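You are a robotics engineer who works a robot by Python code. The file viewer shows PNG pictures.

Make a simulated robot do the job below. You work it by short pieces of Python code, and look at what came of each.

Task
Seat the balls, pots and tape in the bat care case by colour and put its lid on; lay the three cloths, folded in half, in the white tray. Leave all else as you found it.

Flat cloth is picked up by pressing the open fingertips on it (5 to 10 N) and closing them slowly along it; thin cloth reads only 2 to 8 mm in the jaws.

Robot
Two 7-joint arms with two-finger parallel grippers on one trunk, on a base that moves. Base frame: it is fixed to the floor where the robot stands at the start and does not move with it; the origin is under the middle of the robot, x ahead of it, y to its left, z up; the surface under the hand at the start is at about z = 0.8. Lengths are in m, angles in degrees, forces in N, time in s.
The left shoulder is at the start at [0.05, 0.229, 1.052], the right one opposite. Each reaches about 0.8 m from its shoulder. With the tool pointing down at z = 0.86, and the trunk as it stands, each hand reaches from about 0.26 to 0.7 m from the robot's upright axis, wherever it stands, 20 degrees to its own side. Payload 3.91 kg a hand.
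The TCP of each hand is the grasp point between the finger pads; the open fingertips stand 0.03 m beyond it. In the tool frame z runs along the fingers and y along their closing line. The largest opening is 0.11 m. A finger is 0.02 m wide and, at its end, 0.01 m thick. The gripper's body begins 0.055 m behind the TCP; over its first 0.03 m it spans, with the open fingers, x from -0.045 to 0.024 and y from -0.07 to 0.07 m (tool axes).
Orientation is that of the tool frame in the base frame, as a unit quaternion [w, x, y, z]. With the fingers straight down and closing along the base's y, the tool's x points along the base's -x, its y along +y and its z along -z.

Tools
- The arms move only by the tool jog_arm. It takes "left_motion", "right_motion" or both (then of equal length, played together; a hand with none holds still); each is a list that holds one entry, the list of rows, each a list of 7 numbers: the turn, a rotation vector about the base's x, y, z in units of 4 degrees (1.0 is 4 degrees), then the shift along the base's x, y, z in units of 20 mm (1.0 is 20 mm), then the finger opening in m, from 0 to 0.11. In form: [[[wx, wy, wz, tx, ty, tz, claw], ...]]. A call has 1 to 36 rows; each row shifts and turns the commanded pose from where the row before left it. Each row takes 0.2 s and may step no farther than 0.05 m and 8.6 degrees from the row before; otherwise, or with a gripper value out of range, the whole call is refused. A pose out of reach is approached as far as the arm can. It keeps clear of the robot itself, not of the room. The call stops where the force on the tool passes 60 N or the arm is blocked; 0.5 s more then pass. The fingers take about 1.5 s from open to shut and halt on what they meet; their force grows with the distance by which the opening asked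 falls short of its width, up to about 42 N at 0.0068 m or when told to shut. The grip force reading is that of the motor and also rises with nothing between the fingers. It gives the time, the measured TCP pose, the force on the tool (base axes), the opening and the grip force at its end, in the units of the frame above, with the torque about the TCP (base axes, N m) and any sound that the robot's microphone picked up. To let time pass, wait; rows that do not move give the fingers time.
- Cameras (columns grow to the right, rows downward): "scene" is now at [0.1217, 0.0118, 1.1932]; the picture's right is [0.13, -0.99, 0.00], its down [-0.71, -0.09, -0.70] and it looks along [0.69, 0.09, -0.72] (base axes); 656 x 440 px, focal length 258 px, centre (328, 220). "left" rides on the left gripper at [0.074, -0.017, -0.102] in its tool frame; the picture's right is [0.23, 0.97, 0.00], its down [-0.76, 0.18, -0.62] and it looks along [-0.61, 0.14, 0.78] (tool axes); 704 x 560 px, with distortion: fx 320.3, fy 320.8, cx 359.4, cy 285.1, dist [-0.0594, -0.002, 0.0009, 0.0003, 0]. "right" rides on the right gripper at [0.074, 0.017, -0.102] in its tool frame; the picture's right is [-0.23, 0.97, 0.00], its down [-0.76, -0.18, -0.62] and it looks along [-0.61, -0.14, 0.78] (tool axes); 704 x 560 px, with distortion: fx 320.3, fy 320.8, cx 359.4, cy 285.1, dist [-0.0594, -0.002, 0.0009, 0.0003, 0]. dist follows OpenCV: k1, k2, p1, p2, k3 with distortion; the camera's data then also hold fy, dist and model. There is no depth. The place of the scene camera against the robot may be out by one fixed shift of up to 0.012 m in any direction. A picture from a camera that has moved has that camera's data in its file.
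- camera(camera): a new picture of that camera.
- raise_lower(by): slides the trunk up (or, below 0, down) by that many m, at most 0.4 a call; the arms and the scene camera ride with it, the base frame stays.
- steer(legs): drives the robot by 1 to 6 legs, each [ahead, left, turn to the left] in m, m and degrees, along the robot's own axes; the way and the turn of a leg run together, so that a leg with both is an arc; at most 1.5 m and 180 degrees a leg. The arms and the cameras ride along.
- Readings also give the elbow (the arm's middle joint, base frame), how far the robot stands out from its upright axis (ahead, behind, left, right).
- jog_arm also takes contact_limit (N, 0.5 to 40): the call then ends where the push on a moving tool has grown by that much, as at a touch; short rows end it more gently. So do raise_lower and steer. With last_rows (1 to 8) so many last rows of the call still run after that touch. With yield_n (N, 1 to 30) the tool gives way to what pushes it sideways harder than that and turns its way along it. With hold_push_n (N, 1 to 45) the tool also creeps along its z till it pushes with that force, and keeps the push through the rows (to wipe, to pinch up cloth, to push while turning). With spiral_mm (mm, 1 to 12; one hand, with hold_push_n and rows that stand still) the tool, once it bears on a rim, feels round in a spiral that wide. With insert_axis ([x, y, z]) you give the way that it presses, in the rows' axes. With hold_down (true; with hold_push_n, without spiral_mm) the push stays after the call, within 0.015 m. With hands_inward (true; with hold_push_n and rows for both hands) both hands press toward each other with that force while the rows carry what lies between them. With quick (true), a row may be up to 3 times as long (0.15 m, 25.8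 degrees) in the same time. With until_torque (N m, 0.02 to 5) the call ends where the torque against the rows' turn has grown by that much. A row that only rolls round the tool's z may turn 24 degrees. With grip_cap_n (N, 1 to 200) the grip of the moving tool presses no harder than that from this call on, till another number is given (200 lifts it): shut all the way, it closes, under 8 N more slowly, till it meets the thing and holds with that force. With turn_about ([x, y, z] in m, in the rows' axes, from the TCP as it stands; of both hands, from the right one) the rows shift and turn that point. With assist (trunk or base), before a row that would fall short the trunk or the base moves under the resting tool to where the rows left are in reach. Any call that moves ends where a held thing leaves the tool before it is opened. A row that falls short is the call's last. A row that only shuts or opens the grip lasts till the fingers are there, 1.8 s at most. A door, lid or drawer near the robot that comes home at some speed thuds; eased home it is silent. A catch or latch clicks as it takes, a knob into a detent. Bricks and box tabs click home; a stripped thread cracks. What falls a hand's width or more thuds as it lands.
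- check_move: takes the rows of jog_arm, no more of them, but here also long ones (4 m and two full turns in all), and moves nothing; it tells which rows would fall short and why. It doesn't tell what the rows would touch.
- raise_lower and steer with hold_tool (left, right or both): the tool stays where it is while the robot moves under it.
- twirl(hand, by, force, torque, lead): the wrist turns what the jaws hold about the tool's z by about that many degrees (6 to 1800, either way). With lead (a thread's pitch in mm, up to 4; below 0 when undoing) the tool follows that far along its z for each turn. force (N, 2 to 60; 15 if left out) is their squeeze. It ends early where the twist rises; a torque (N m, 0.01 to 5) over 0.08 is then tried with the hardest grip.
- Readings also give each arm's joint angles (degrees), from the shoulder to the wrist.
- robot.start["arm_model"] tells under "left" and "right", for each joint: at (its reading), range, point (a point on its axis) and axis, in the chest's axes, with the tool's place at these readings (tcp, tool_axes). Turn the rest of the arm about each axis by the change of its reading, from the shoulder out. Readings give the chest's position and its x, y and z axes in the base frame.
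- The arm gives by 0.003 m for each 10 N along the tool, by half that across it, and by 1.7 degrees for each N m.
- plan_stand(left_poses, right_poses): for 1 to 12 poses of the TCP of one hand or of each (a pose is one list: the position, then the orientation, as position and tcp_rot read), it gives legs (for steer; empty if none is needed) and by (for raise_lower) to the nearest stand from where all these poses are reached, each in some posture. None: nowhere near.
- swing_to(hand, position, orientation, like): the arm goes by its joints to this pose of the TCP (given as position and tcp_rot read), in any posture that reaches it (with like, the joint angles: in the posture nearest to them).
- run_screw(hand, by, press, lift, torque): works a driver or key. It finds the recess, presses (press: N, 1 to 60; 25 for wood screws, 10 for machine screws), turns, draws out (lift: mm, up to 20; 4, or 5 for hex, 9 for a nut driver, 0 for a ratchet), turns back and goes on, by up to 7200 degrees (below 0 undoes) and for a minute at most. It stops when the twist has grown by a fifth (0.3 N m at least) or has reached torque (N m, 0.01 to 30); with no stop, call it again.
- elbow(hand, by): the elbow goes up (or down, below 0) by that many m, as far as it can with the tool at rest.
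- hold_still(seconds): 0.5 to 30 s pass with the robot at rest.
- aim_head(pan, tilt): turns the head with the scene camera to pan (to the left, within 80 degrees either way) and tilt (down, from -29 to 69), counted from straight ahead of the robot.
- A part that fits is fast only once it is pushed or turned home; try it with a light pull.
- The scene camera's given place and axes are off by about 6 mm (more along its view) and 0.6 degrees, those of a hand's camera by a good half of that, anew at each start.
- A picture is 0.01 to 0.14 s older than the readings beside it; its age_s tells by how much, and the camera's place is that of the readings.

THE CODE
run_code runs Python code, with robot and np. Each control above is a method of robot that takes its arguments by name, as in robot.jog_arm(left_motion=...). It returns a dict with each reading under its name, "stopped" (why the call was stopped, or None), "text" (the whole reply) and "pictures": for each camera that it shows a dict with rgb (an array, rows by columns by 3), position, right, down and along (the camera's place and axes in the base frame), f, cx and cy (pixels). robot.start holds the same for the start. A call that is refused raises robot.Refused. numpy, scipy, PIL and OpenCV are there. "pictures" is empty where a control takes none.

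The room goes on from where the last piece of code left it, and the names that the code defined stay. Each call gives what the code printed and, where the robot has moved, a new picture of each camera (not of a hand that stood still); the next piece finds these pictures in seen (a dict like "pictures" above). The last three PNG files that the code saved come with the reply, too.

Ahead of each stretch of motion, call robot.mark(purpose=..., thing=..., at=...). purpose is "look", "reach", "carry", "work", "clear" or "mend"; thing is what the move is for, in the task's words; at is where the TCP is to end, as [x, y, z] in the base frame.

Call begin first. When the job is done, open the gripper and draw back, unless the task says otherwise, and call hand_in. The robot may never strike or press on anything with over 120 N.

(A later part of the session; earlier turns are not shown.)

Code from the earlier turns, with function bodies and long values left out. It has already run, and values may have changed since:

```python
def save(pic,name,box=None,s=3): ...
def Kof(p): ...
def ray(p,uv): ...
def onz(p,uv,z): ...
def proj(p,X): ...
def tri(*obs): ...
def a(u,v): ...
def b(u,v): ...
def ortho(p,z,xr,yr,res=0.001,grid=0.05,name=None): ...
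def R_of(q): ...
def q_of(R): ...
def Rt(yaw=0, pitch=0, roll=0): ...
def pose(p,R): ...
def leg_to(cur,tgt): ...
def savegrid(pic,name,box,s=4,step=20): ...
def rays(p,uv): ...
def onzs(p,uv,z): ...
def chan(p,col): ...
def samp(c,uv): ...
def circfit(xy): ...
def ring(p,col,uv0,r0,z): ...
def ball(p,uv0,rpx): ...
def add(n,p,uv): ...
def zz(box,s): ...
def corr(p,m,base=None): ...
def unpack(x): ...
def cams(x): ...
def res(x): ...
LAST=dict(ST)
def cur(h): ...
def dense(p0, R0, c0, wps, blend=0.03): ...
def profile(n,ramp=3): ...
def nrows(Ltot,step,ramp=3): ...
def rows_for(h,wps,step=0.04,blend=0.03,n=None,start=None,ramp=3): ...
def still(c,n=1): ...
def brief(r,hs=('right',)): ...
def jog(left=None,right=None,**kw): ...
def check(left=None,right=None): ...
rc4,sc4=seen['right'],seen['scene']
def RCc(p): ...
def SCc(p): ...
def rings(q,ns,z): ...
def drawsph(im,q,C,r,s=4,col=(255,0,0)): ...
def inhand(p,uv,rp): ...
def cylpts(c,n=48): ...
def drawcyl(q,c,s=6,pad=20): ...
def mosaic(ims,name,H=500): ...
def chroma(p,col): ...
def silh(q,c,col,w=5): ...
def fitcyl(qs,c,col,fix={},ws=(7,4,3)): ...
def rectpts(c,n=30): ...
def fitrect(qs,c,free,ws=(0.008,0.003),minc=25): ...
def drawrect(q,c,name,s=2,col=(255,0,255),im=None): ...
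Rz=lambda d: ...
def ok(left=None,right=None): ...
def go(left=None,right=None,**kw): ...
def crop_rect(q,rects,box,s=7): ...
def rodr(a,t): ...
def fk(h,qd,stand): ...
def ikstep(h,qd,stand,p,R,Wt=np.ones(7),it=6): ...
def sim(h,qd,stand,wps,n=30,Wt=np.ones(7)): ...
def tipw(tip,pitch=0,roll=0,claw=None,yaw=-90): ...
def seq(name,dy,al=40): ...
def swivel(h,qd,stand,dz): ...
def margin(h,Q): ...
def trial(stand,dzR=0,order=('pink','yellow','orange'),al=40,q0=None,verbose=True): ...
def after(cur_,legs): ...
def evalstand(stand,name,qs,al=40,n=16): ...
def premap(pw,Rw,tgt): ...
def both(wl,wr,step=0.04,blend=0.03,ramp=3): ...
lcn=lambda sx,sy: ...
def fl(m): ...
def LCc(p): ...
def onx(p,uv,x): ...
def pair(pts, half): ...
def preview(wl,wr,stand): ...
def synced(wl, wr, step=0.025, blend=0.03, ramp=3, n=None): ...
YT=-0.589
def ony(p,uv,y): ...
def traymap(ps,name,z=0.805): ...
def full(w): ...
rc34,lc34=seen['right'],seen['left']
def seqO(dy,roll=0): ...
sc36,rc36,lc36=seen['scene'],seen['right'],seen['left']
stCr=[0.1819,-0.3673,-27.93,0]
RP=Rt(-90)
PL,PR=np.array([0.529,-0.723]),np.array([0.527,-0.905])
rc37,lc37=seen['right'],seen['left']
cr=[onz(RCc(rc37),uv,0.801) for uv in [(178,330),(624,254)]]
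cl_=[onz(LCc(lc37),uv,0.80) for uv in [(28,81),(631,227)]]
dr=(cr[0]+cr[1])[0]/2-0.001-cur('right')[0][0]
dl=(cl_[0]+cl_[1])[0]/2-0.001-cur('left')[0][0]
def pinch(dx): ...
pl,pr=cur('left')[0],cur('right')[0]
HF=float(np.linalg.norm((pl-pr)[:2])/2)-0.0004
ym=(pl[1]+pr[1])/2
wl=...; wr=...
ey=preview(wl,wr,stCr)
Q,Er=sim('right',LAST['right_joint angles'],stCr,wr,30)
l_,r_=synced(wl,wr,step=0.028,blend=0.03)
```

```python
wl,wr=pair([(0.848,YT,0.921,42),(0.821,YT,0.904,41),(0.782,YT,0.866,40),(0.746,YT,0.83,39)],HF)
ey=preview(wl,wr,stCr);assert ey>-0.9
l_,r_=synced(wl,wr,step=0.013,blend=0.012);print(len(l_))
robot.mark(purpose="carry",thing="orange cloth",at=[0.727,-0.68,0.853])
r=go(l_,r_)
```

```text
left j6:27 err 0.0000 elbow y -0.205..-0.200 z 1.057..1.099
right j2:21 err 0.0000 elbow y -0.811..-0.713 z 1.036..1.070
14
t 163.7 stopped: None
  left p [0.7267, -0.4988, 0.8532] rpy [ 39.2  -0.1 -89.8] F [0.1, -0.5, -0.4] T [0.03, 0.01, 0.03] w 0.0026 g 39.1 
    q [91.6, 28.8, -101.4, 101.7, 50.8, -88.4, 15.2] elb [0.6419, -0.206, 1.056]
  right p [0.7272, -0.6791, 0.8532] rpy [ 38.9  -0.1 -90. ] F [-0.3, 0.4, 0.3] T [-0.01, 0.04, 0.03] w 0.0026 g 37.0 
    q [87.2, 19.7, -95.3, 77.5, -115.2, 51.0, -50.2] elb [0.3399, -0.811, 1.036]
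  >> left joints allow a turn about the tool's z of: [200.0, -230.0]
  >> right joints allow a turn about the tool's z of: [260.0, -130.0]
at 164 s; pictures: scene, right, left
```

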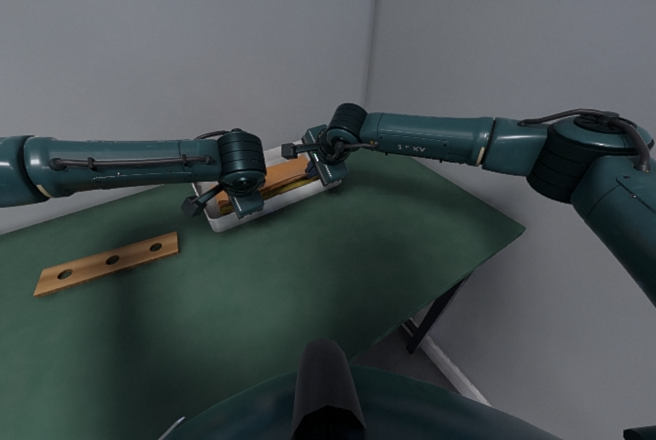

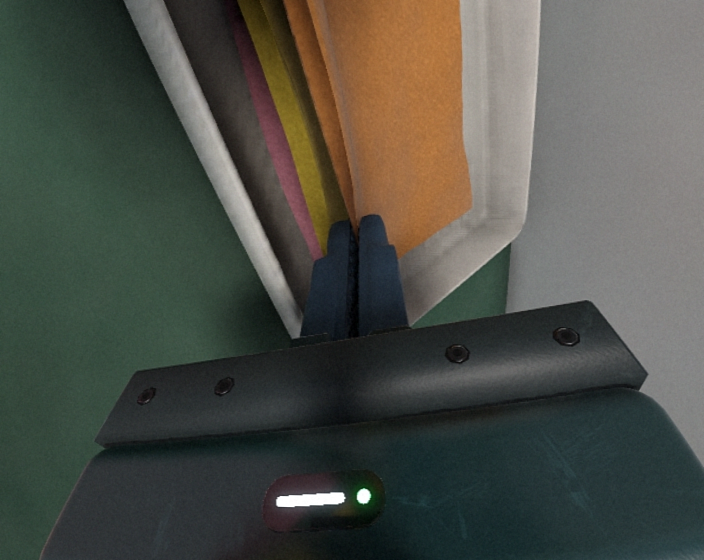

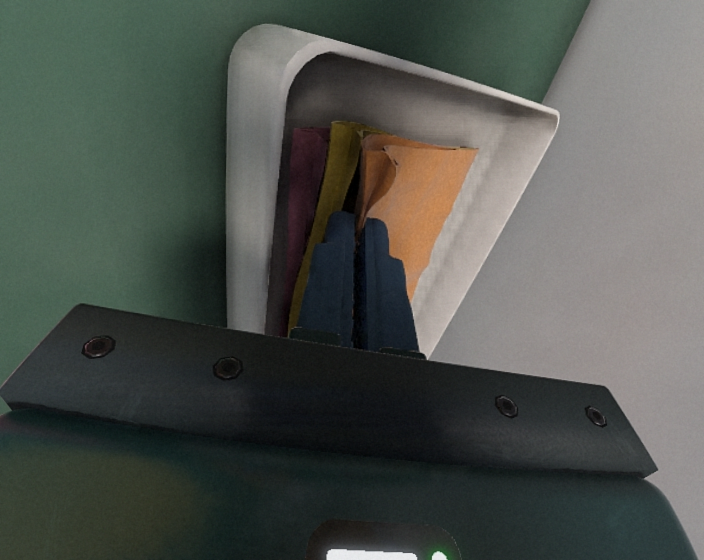

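```python
wl,wr=pair([(0.722,YT,0.862,39,0.015),(0.68,YT+0.015,0.92,25,0.04),(0.62,YT+0.05,0.96,12,0.10)],0.095)
ey=preview(wl,wr,stCr);assert ey>-0.9
robot.mark(purpose="clear",thing="orange cloth",at=[0.614,-0.634,0.99])
r=jog(still(0.015,2),still(0.015,2))
l_,r_=synced(wl,wr,step=0.022,blend=0.02)
r=go(l_,r_)
```

```text
left j6:11 err 0.0000 elbow y -0.205..-0.157 z 1.058..1.111
right j6:26 err 0.0000 elbow y -0.828..-0.806 z 1.038..1.129
t 164.5 stopped: None
  left p [0.7267, -0.4988, 0.8532] rpy [ 39.2  -0.1 -89.8] F [0.0, -0.4, -0.2] T [0.04, -0.02, 0.04] w 0.0146 g 0.0 
    q [91.6, 28.8, -101.4, 101.6, 50.8, -88.4, 15.2] elb [0.6419, -0.206, 1.056]
  right p [0.7271, -0.6791, 0.853] rpy [ 38.9  -0.1 -90. ] F [-0.2, 0.2, 0.5] T [-0.02, 0.03, 0.03] w 0.0146 g 0.1 
    q [87.2, 19.7, -95.3, 77.5, -115.3, 51.0, -50.2] elb [0.3399, -0.811, 1.036]
  >> left joints allow a turn about the tool's z of: [200.0, -230.0]
  >> right joints allow a turn about the tool's z of: [260.0, -130.0]
t 167.1 stopped: None
  left p [0.6141, -0.4438, 0.9889] rpy [ 12.1   0.3 -90.1] F [0.3, 0.0, 0.0] T [0.0, 0.02, 0.0] w 0.0998 g 0.1 
    q [105.3, 37.5, -84.2, 112.5, 95.3, -102.2, 12.5] elb [0.6319, -0.154, 1.1213]
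  right p [0.6136, -0.634, 0.9891] rpy [ 12.2  -0.  -89.9] F [0.1, 0.3, 0.3] T [-0.05, 0.03, 0.01] w 0.1002 g 0.0 
    q [105.5, 19.7, -88.7, 85.6, -83.5, 88.0, -51.4] elb [0.3312, -0.806, 1.1309]
  >> left joints allow a turn about the tool's z of: [180.0, -160.0]
  >> right joints allow a turn about the tool's z of: [250.0, -120.0]
at 167 s; pictures: scene, right, left
```

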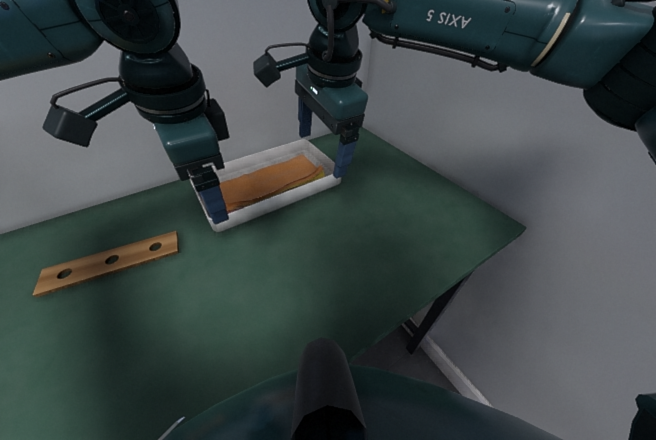

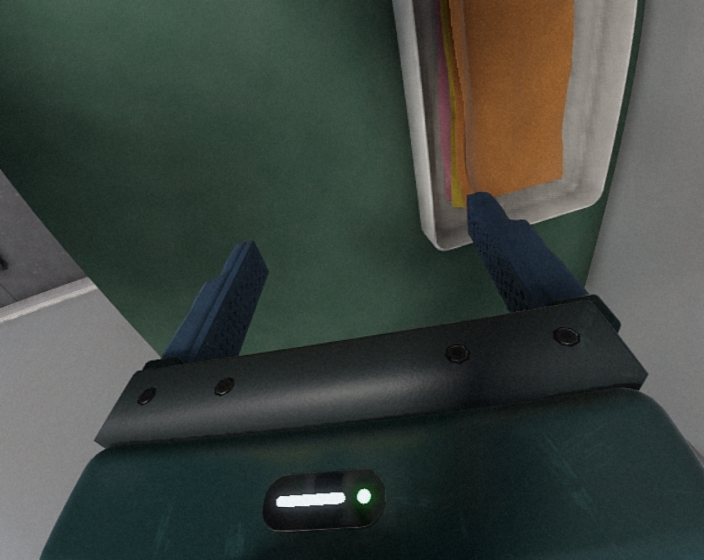

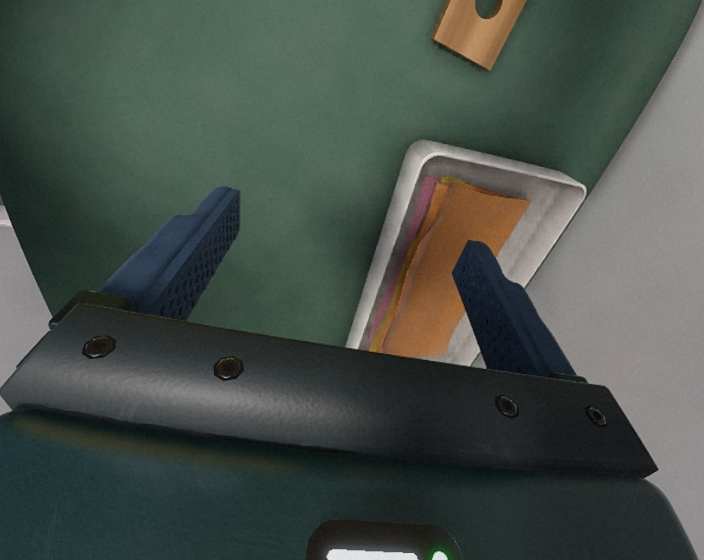

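```python
sc38,rc38,lc38=seen['scene'],seen['right'],seen['left']
traymap([LCc(lc38),SCc(sc38)],'a.png',0.812)
savegrid(lc38,'b.png',(380,60,660,360),4)
savegrid(rc38,'c.png',(400,0,660,300),4)
```

```text
at 167 s; pictures: a.png, b.png, c.png
```

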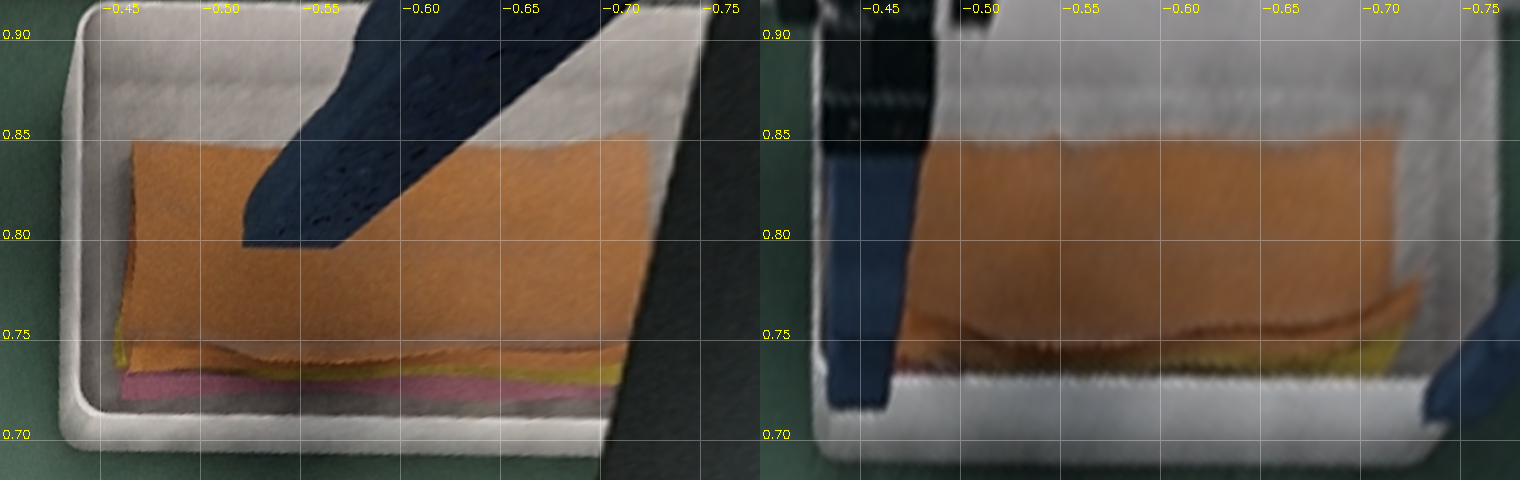

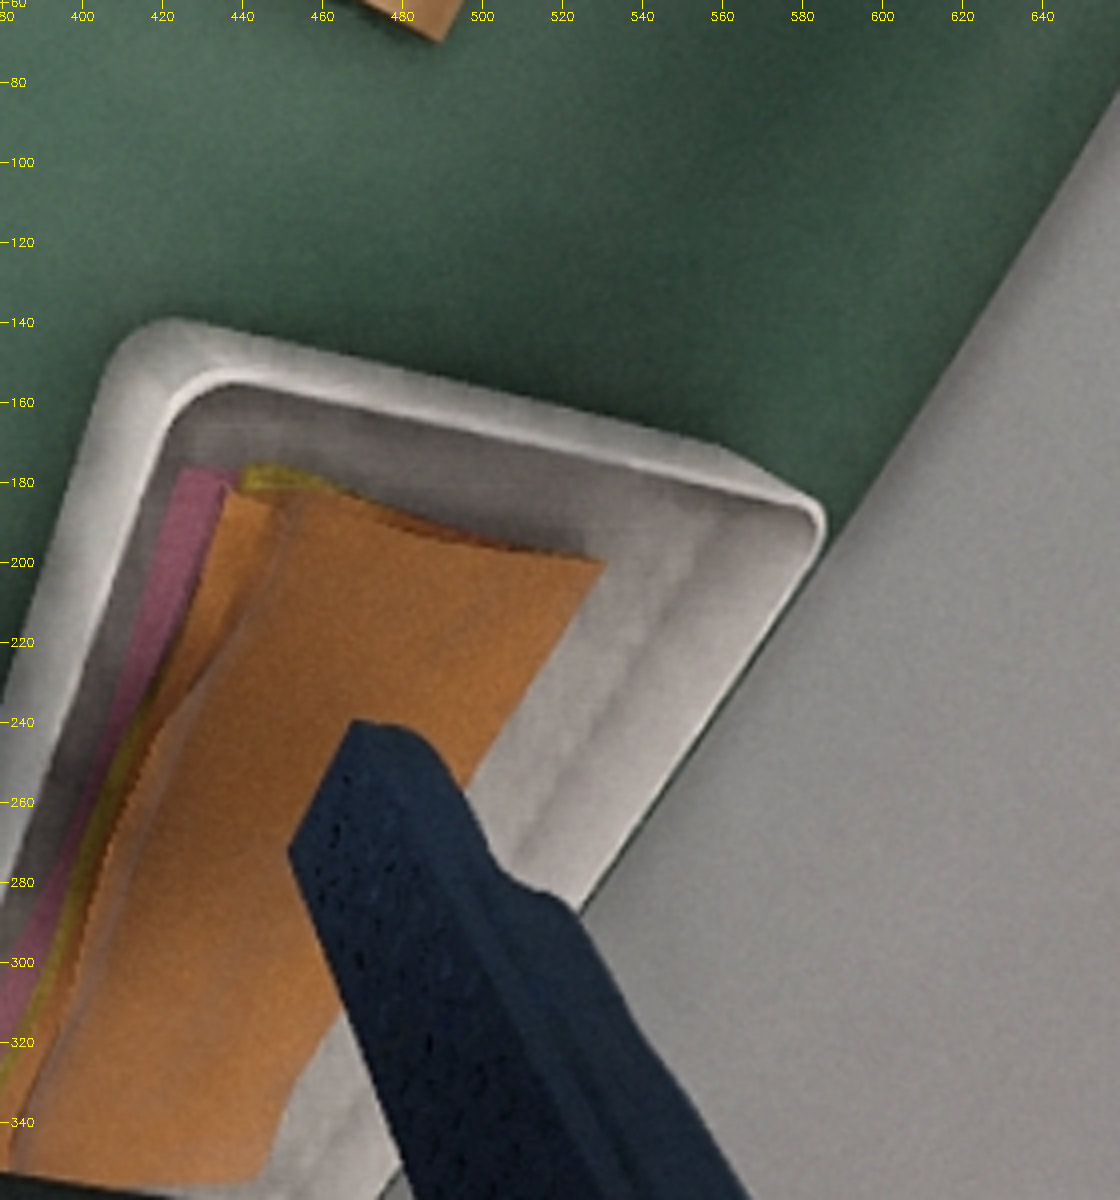

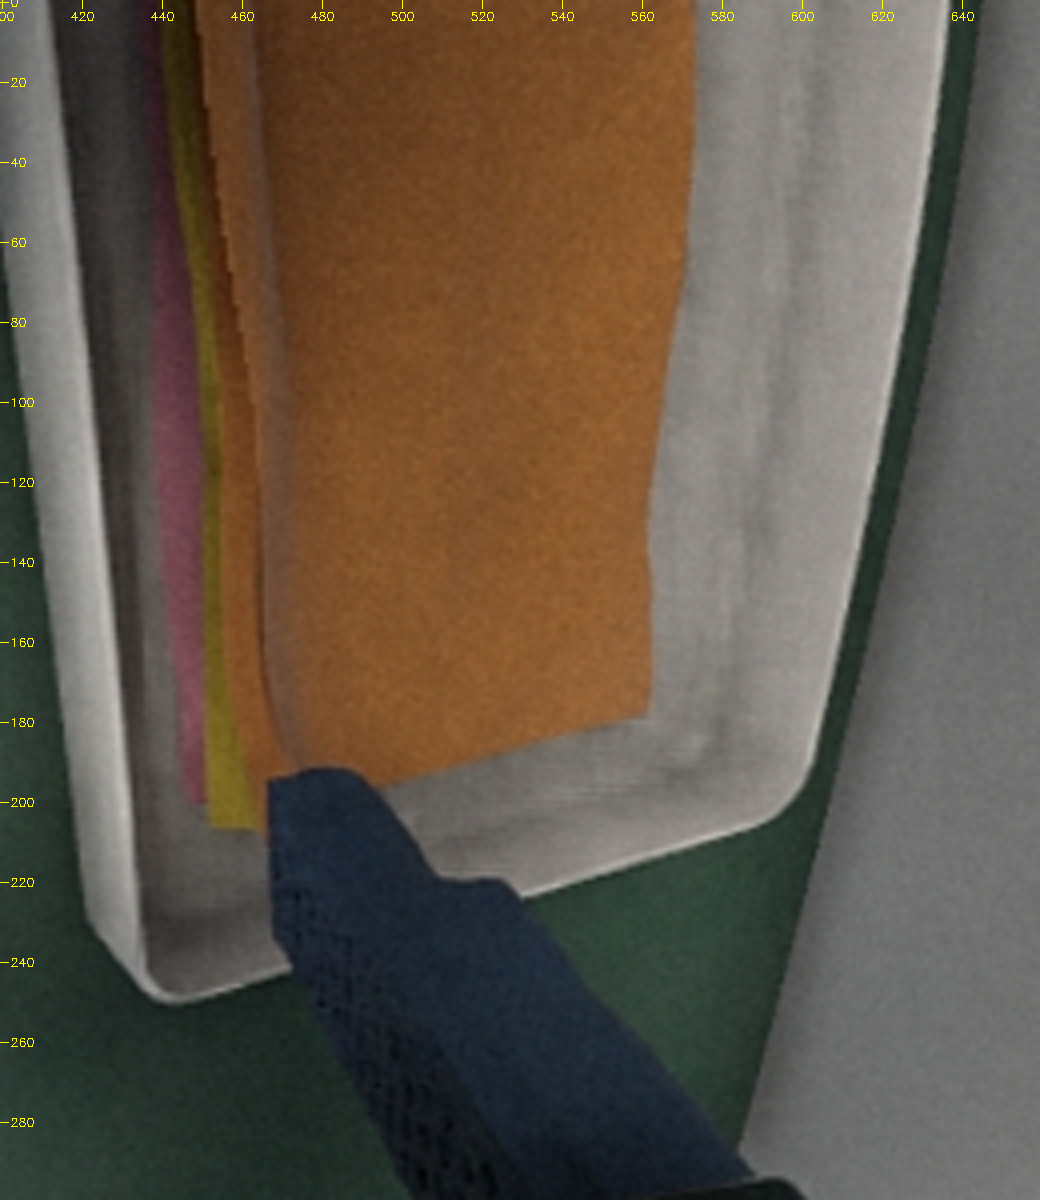

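```python
savegrid(sc38,'a.png',(195,130,350,235),9,10)
savegrid(sc36,'b.png',(185,130,350,235),8,10)
print('rack end now',onz(LCc(lc38),(433,39),0.804),onz(LCc(lc38),(490,69),0.804),'before',onz(RCc(rc4),(44,58),0.804))
```

```text
rack end now [ 0.693  -0.3597  0.804 ] [ 0.7485 -0.367   0.804 ] before [ 0.6942 -0.3548  0.804 ]
at 167 s; pictures: a.png, b.png
```

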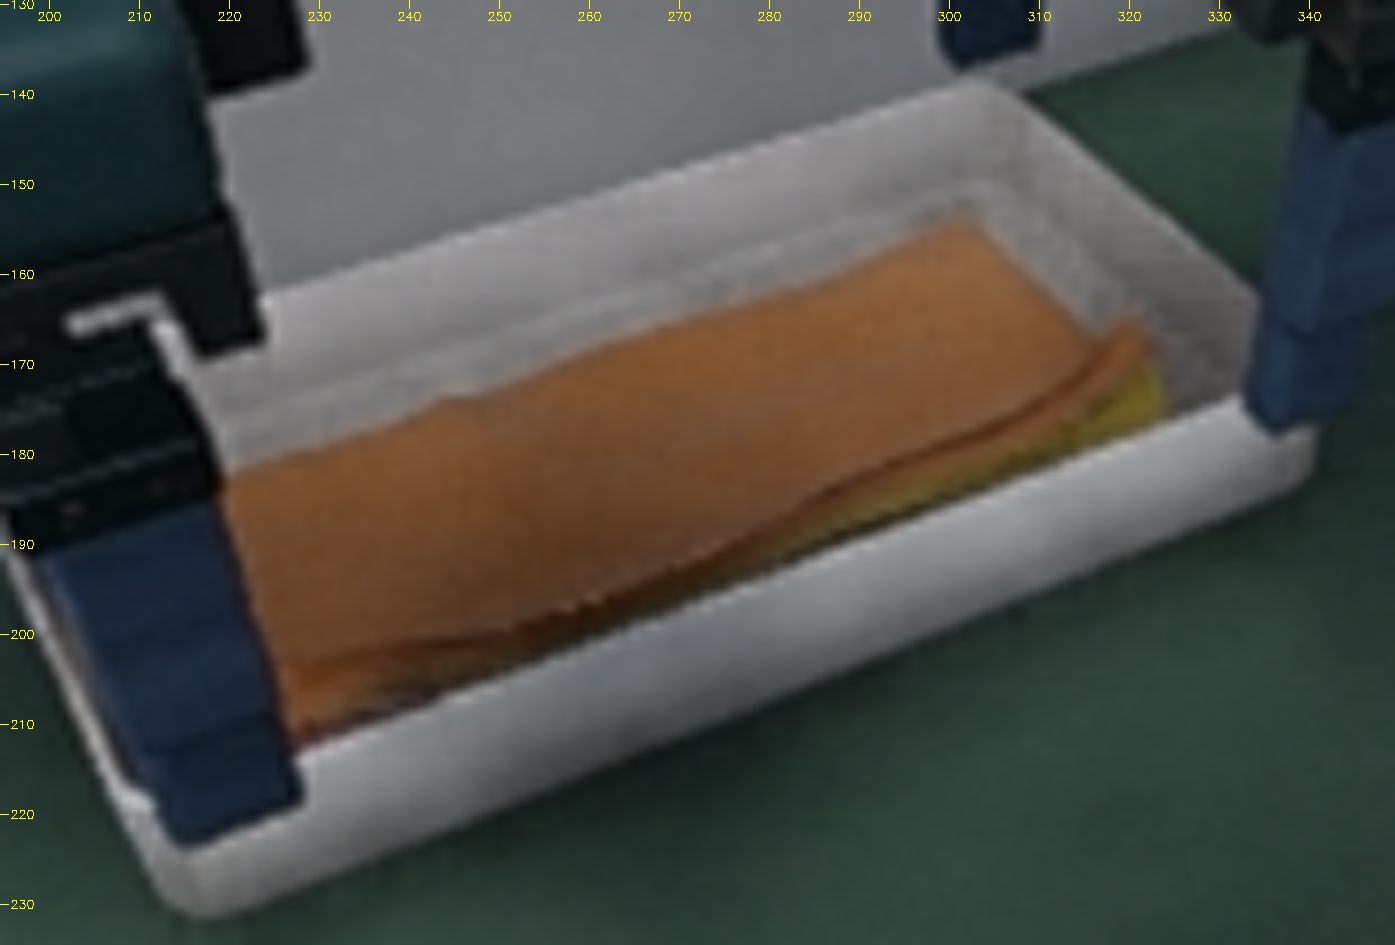

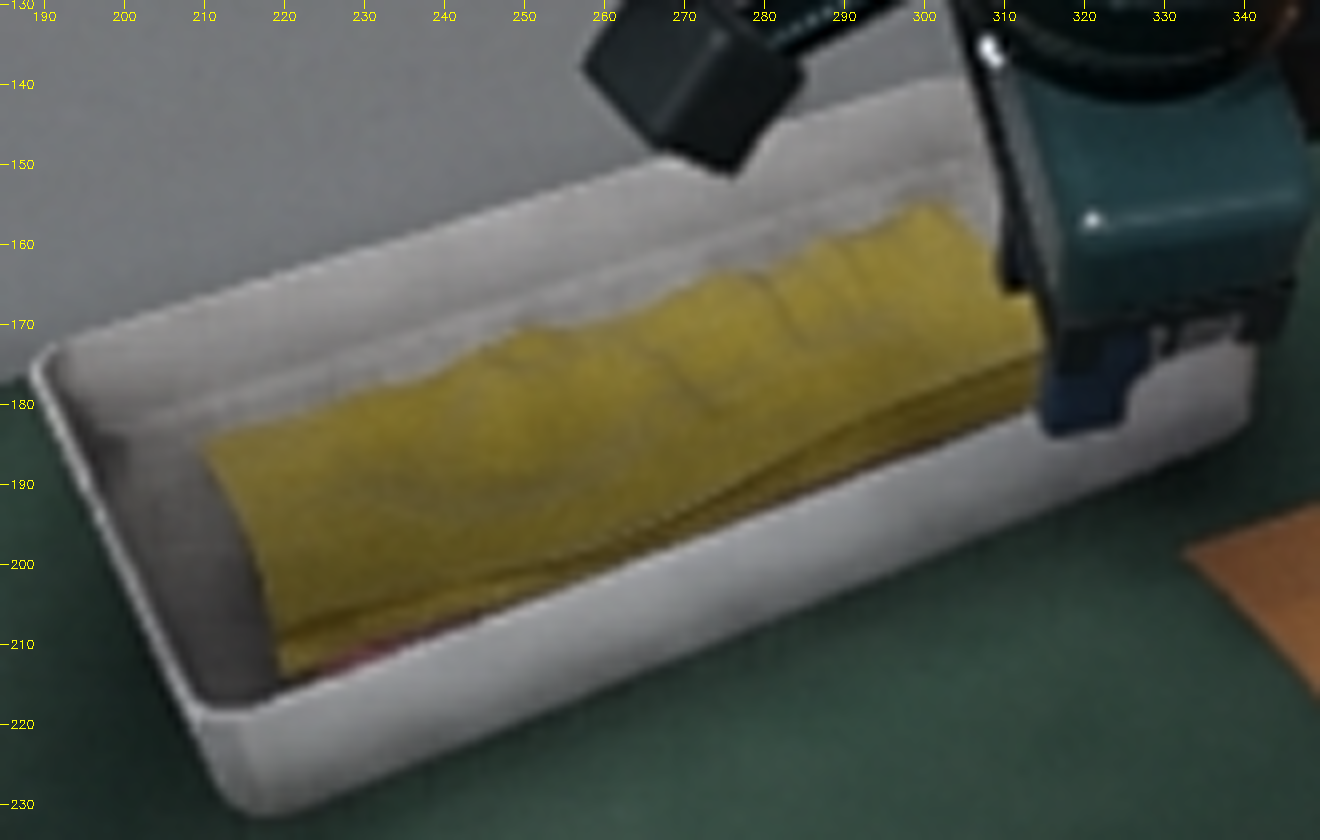

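```python
print('lid far-right corner',onz(LCc(lc34),(577,166),0.8585),'expected',lcn(1,-1))
o,v=ray(SCc(sc38),(320.5,165.5));print('orange fold tip',o+v*(0.745-o[0])/v[0])
print(LAST['left_width'],LAST['right_width'],LAST['left_ft_force'],LAST['right_ft_force'])
```

```text
lid far-right corner [ 0.5715 -0.063   0.8585] expected [ 0.5693 -0.0644  0.8585]
orange fold tip [ 0.745  -0.7092  0.8369]
0.0998 0.1002 [0.3, 0.0, 0.0] [0.1, 0.3, 0.3]
at 167 s; pictures: none, as the robot has not moved
```

Request:
hand_in()

```text
Handed in.
```

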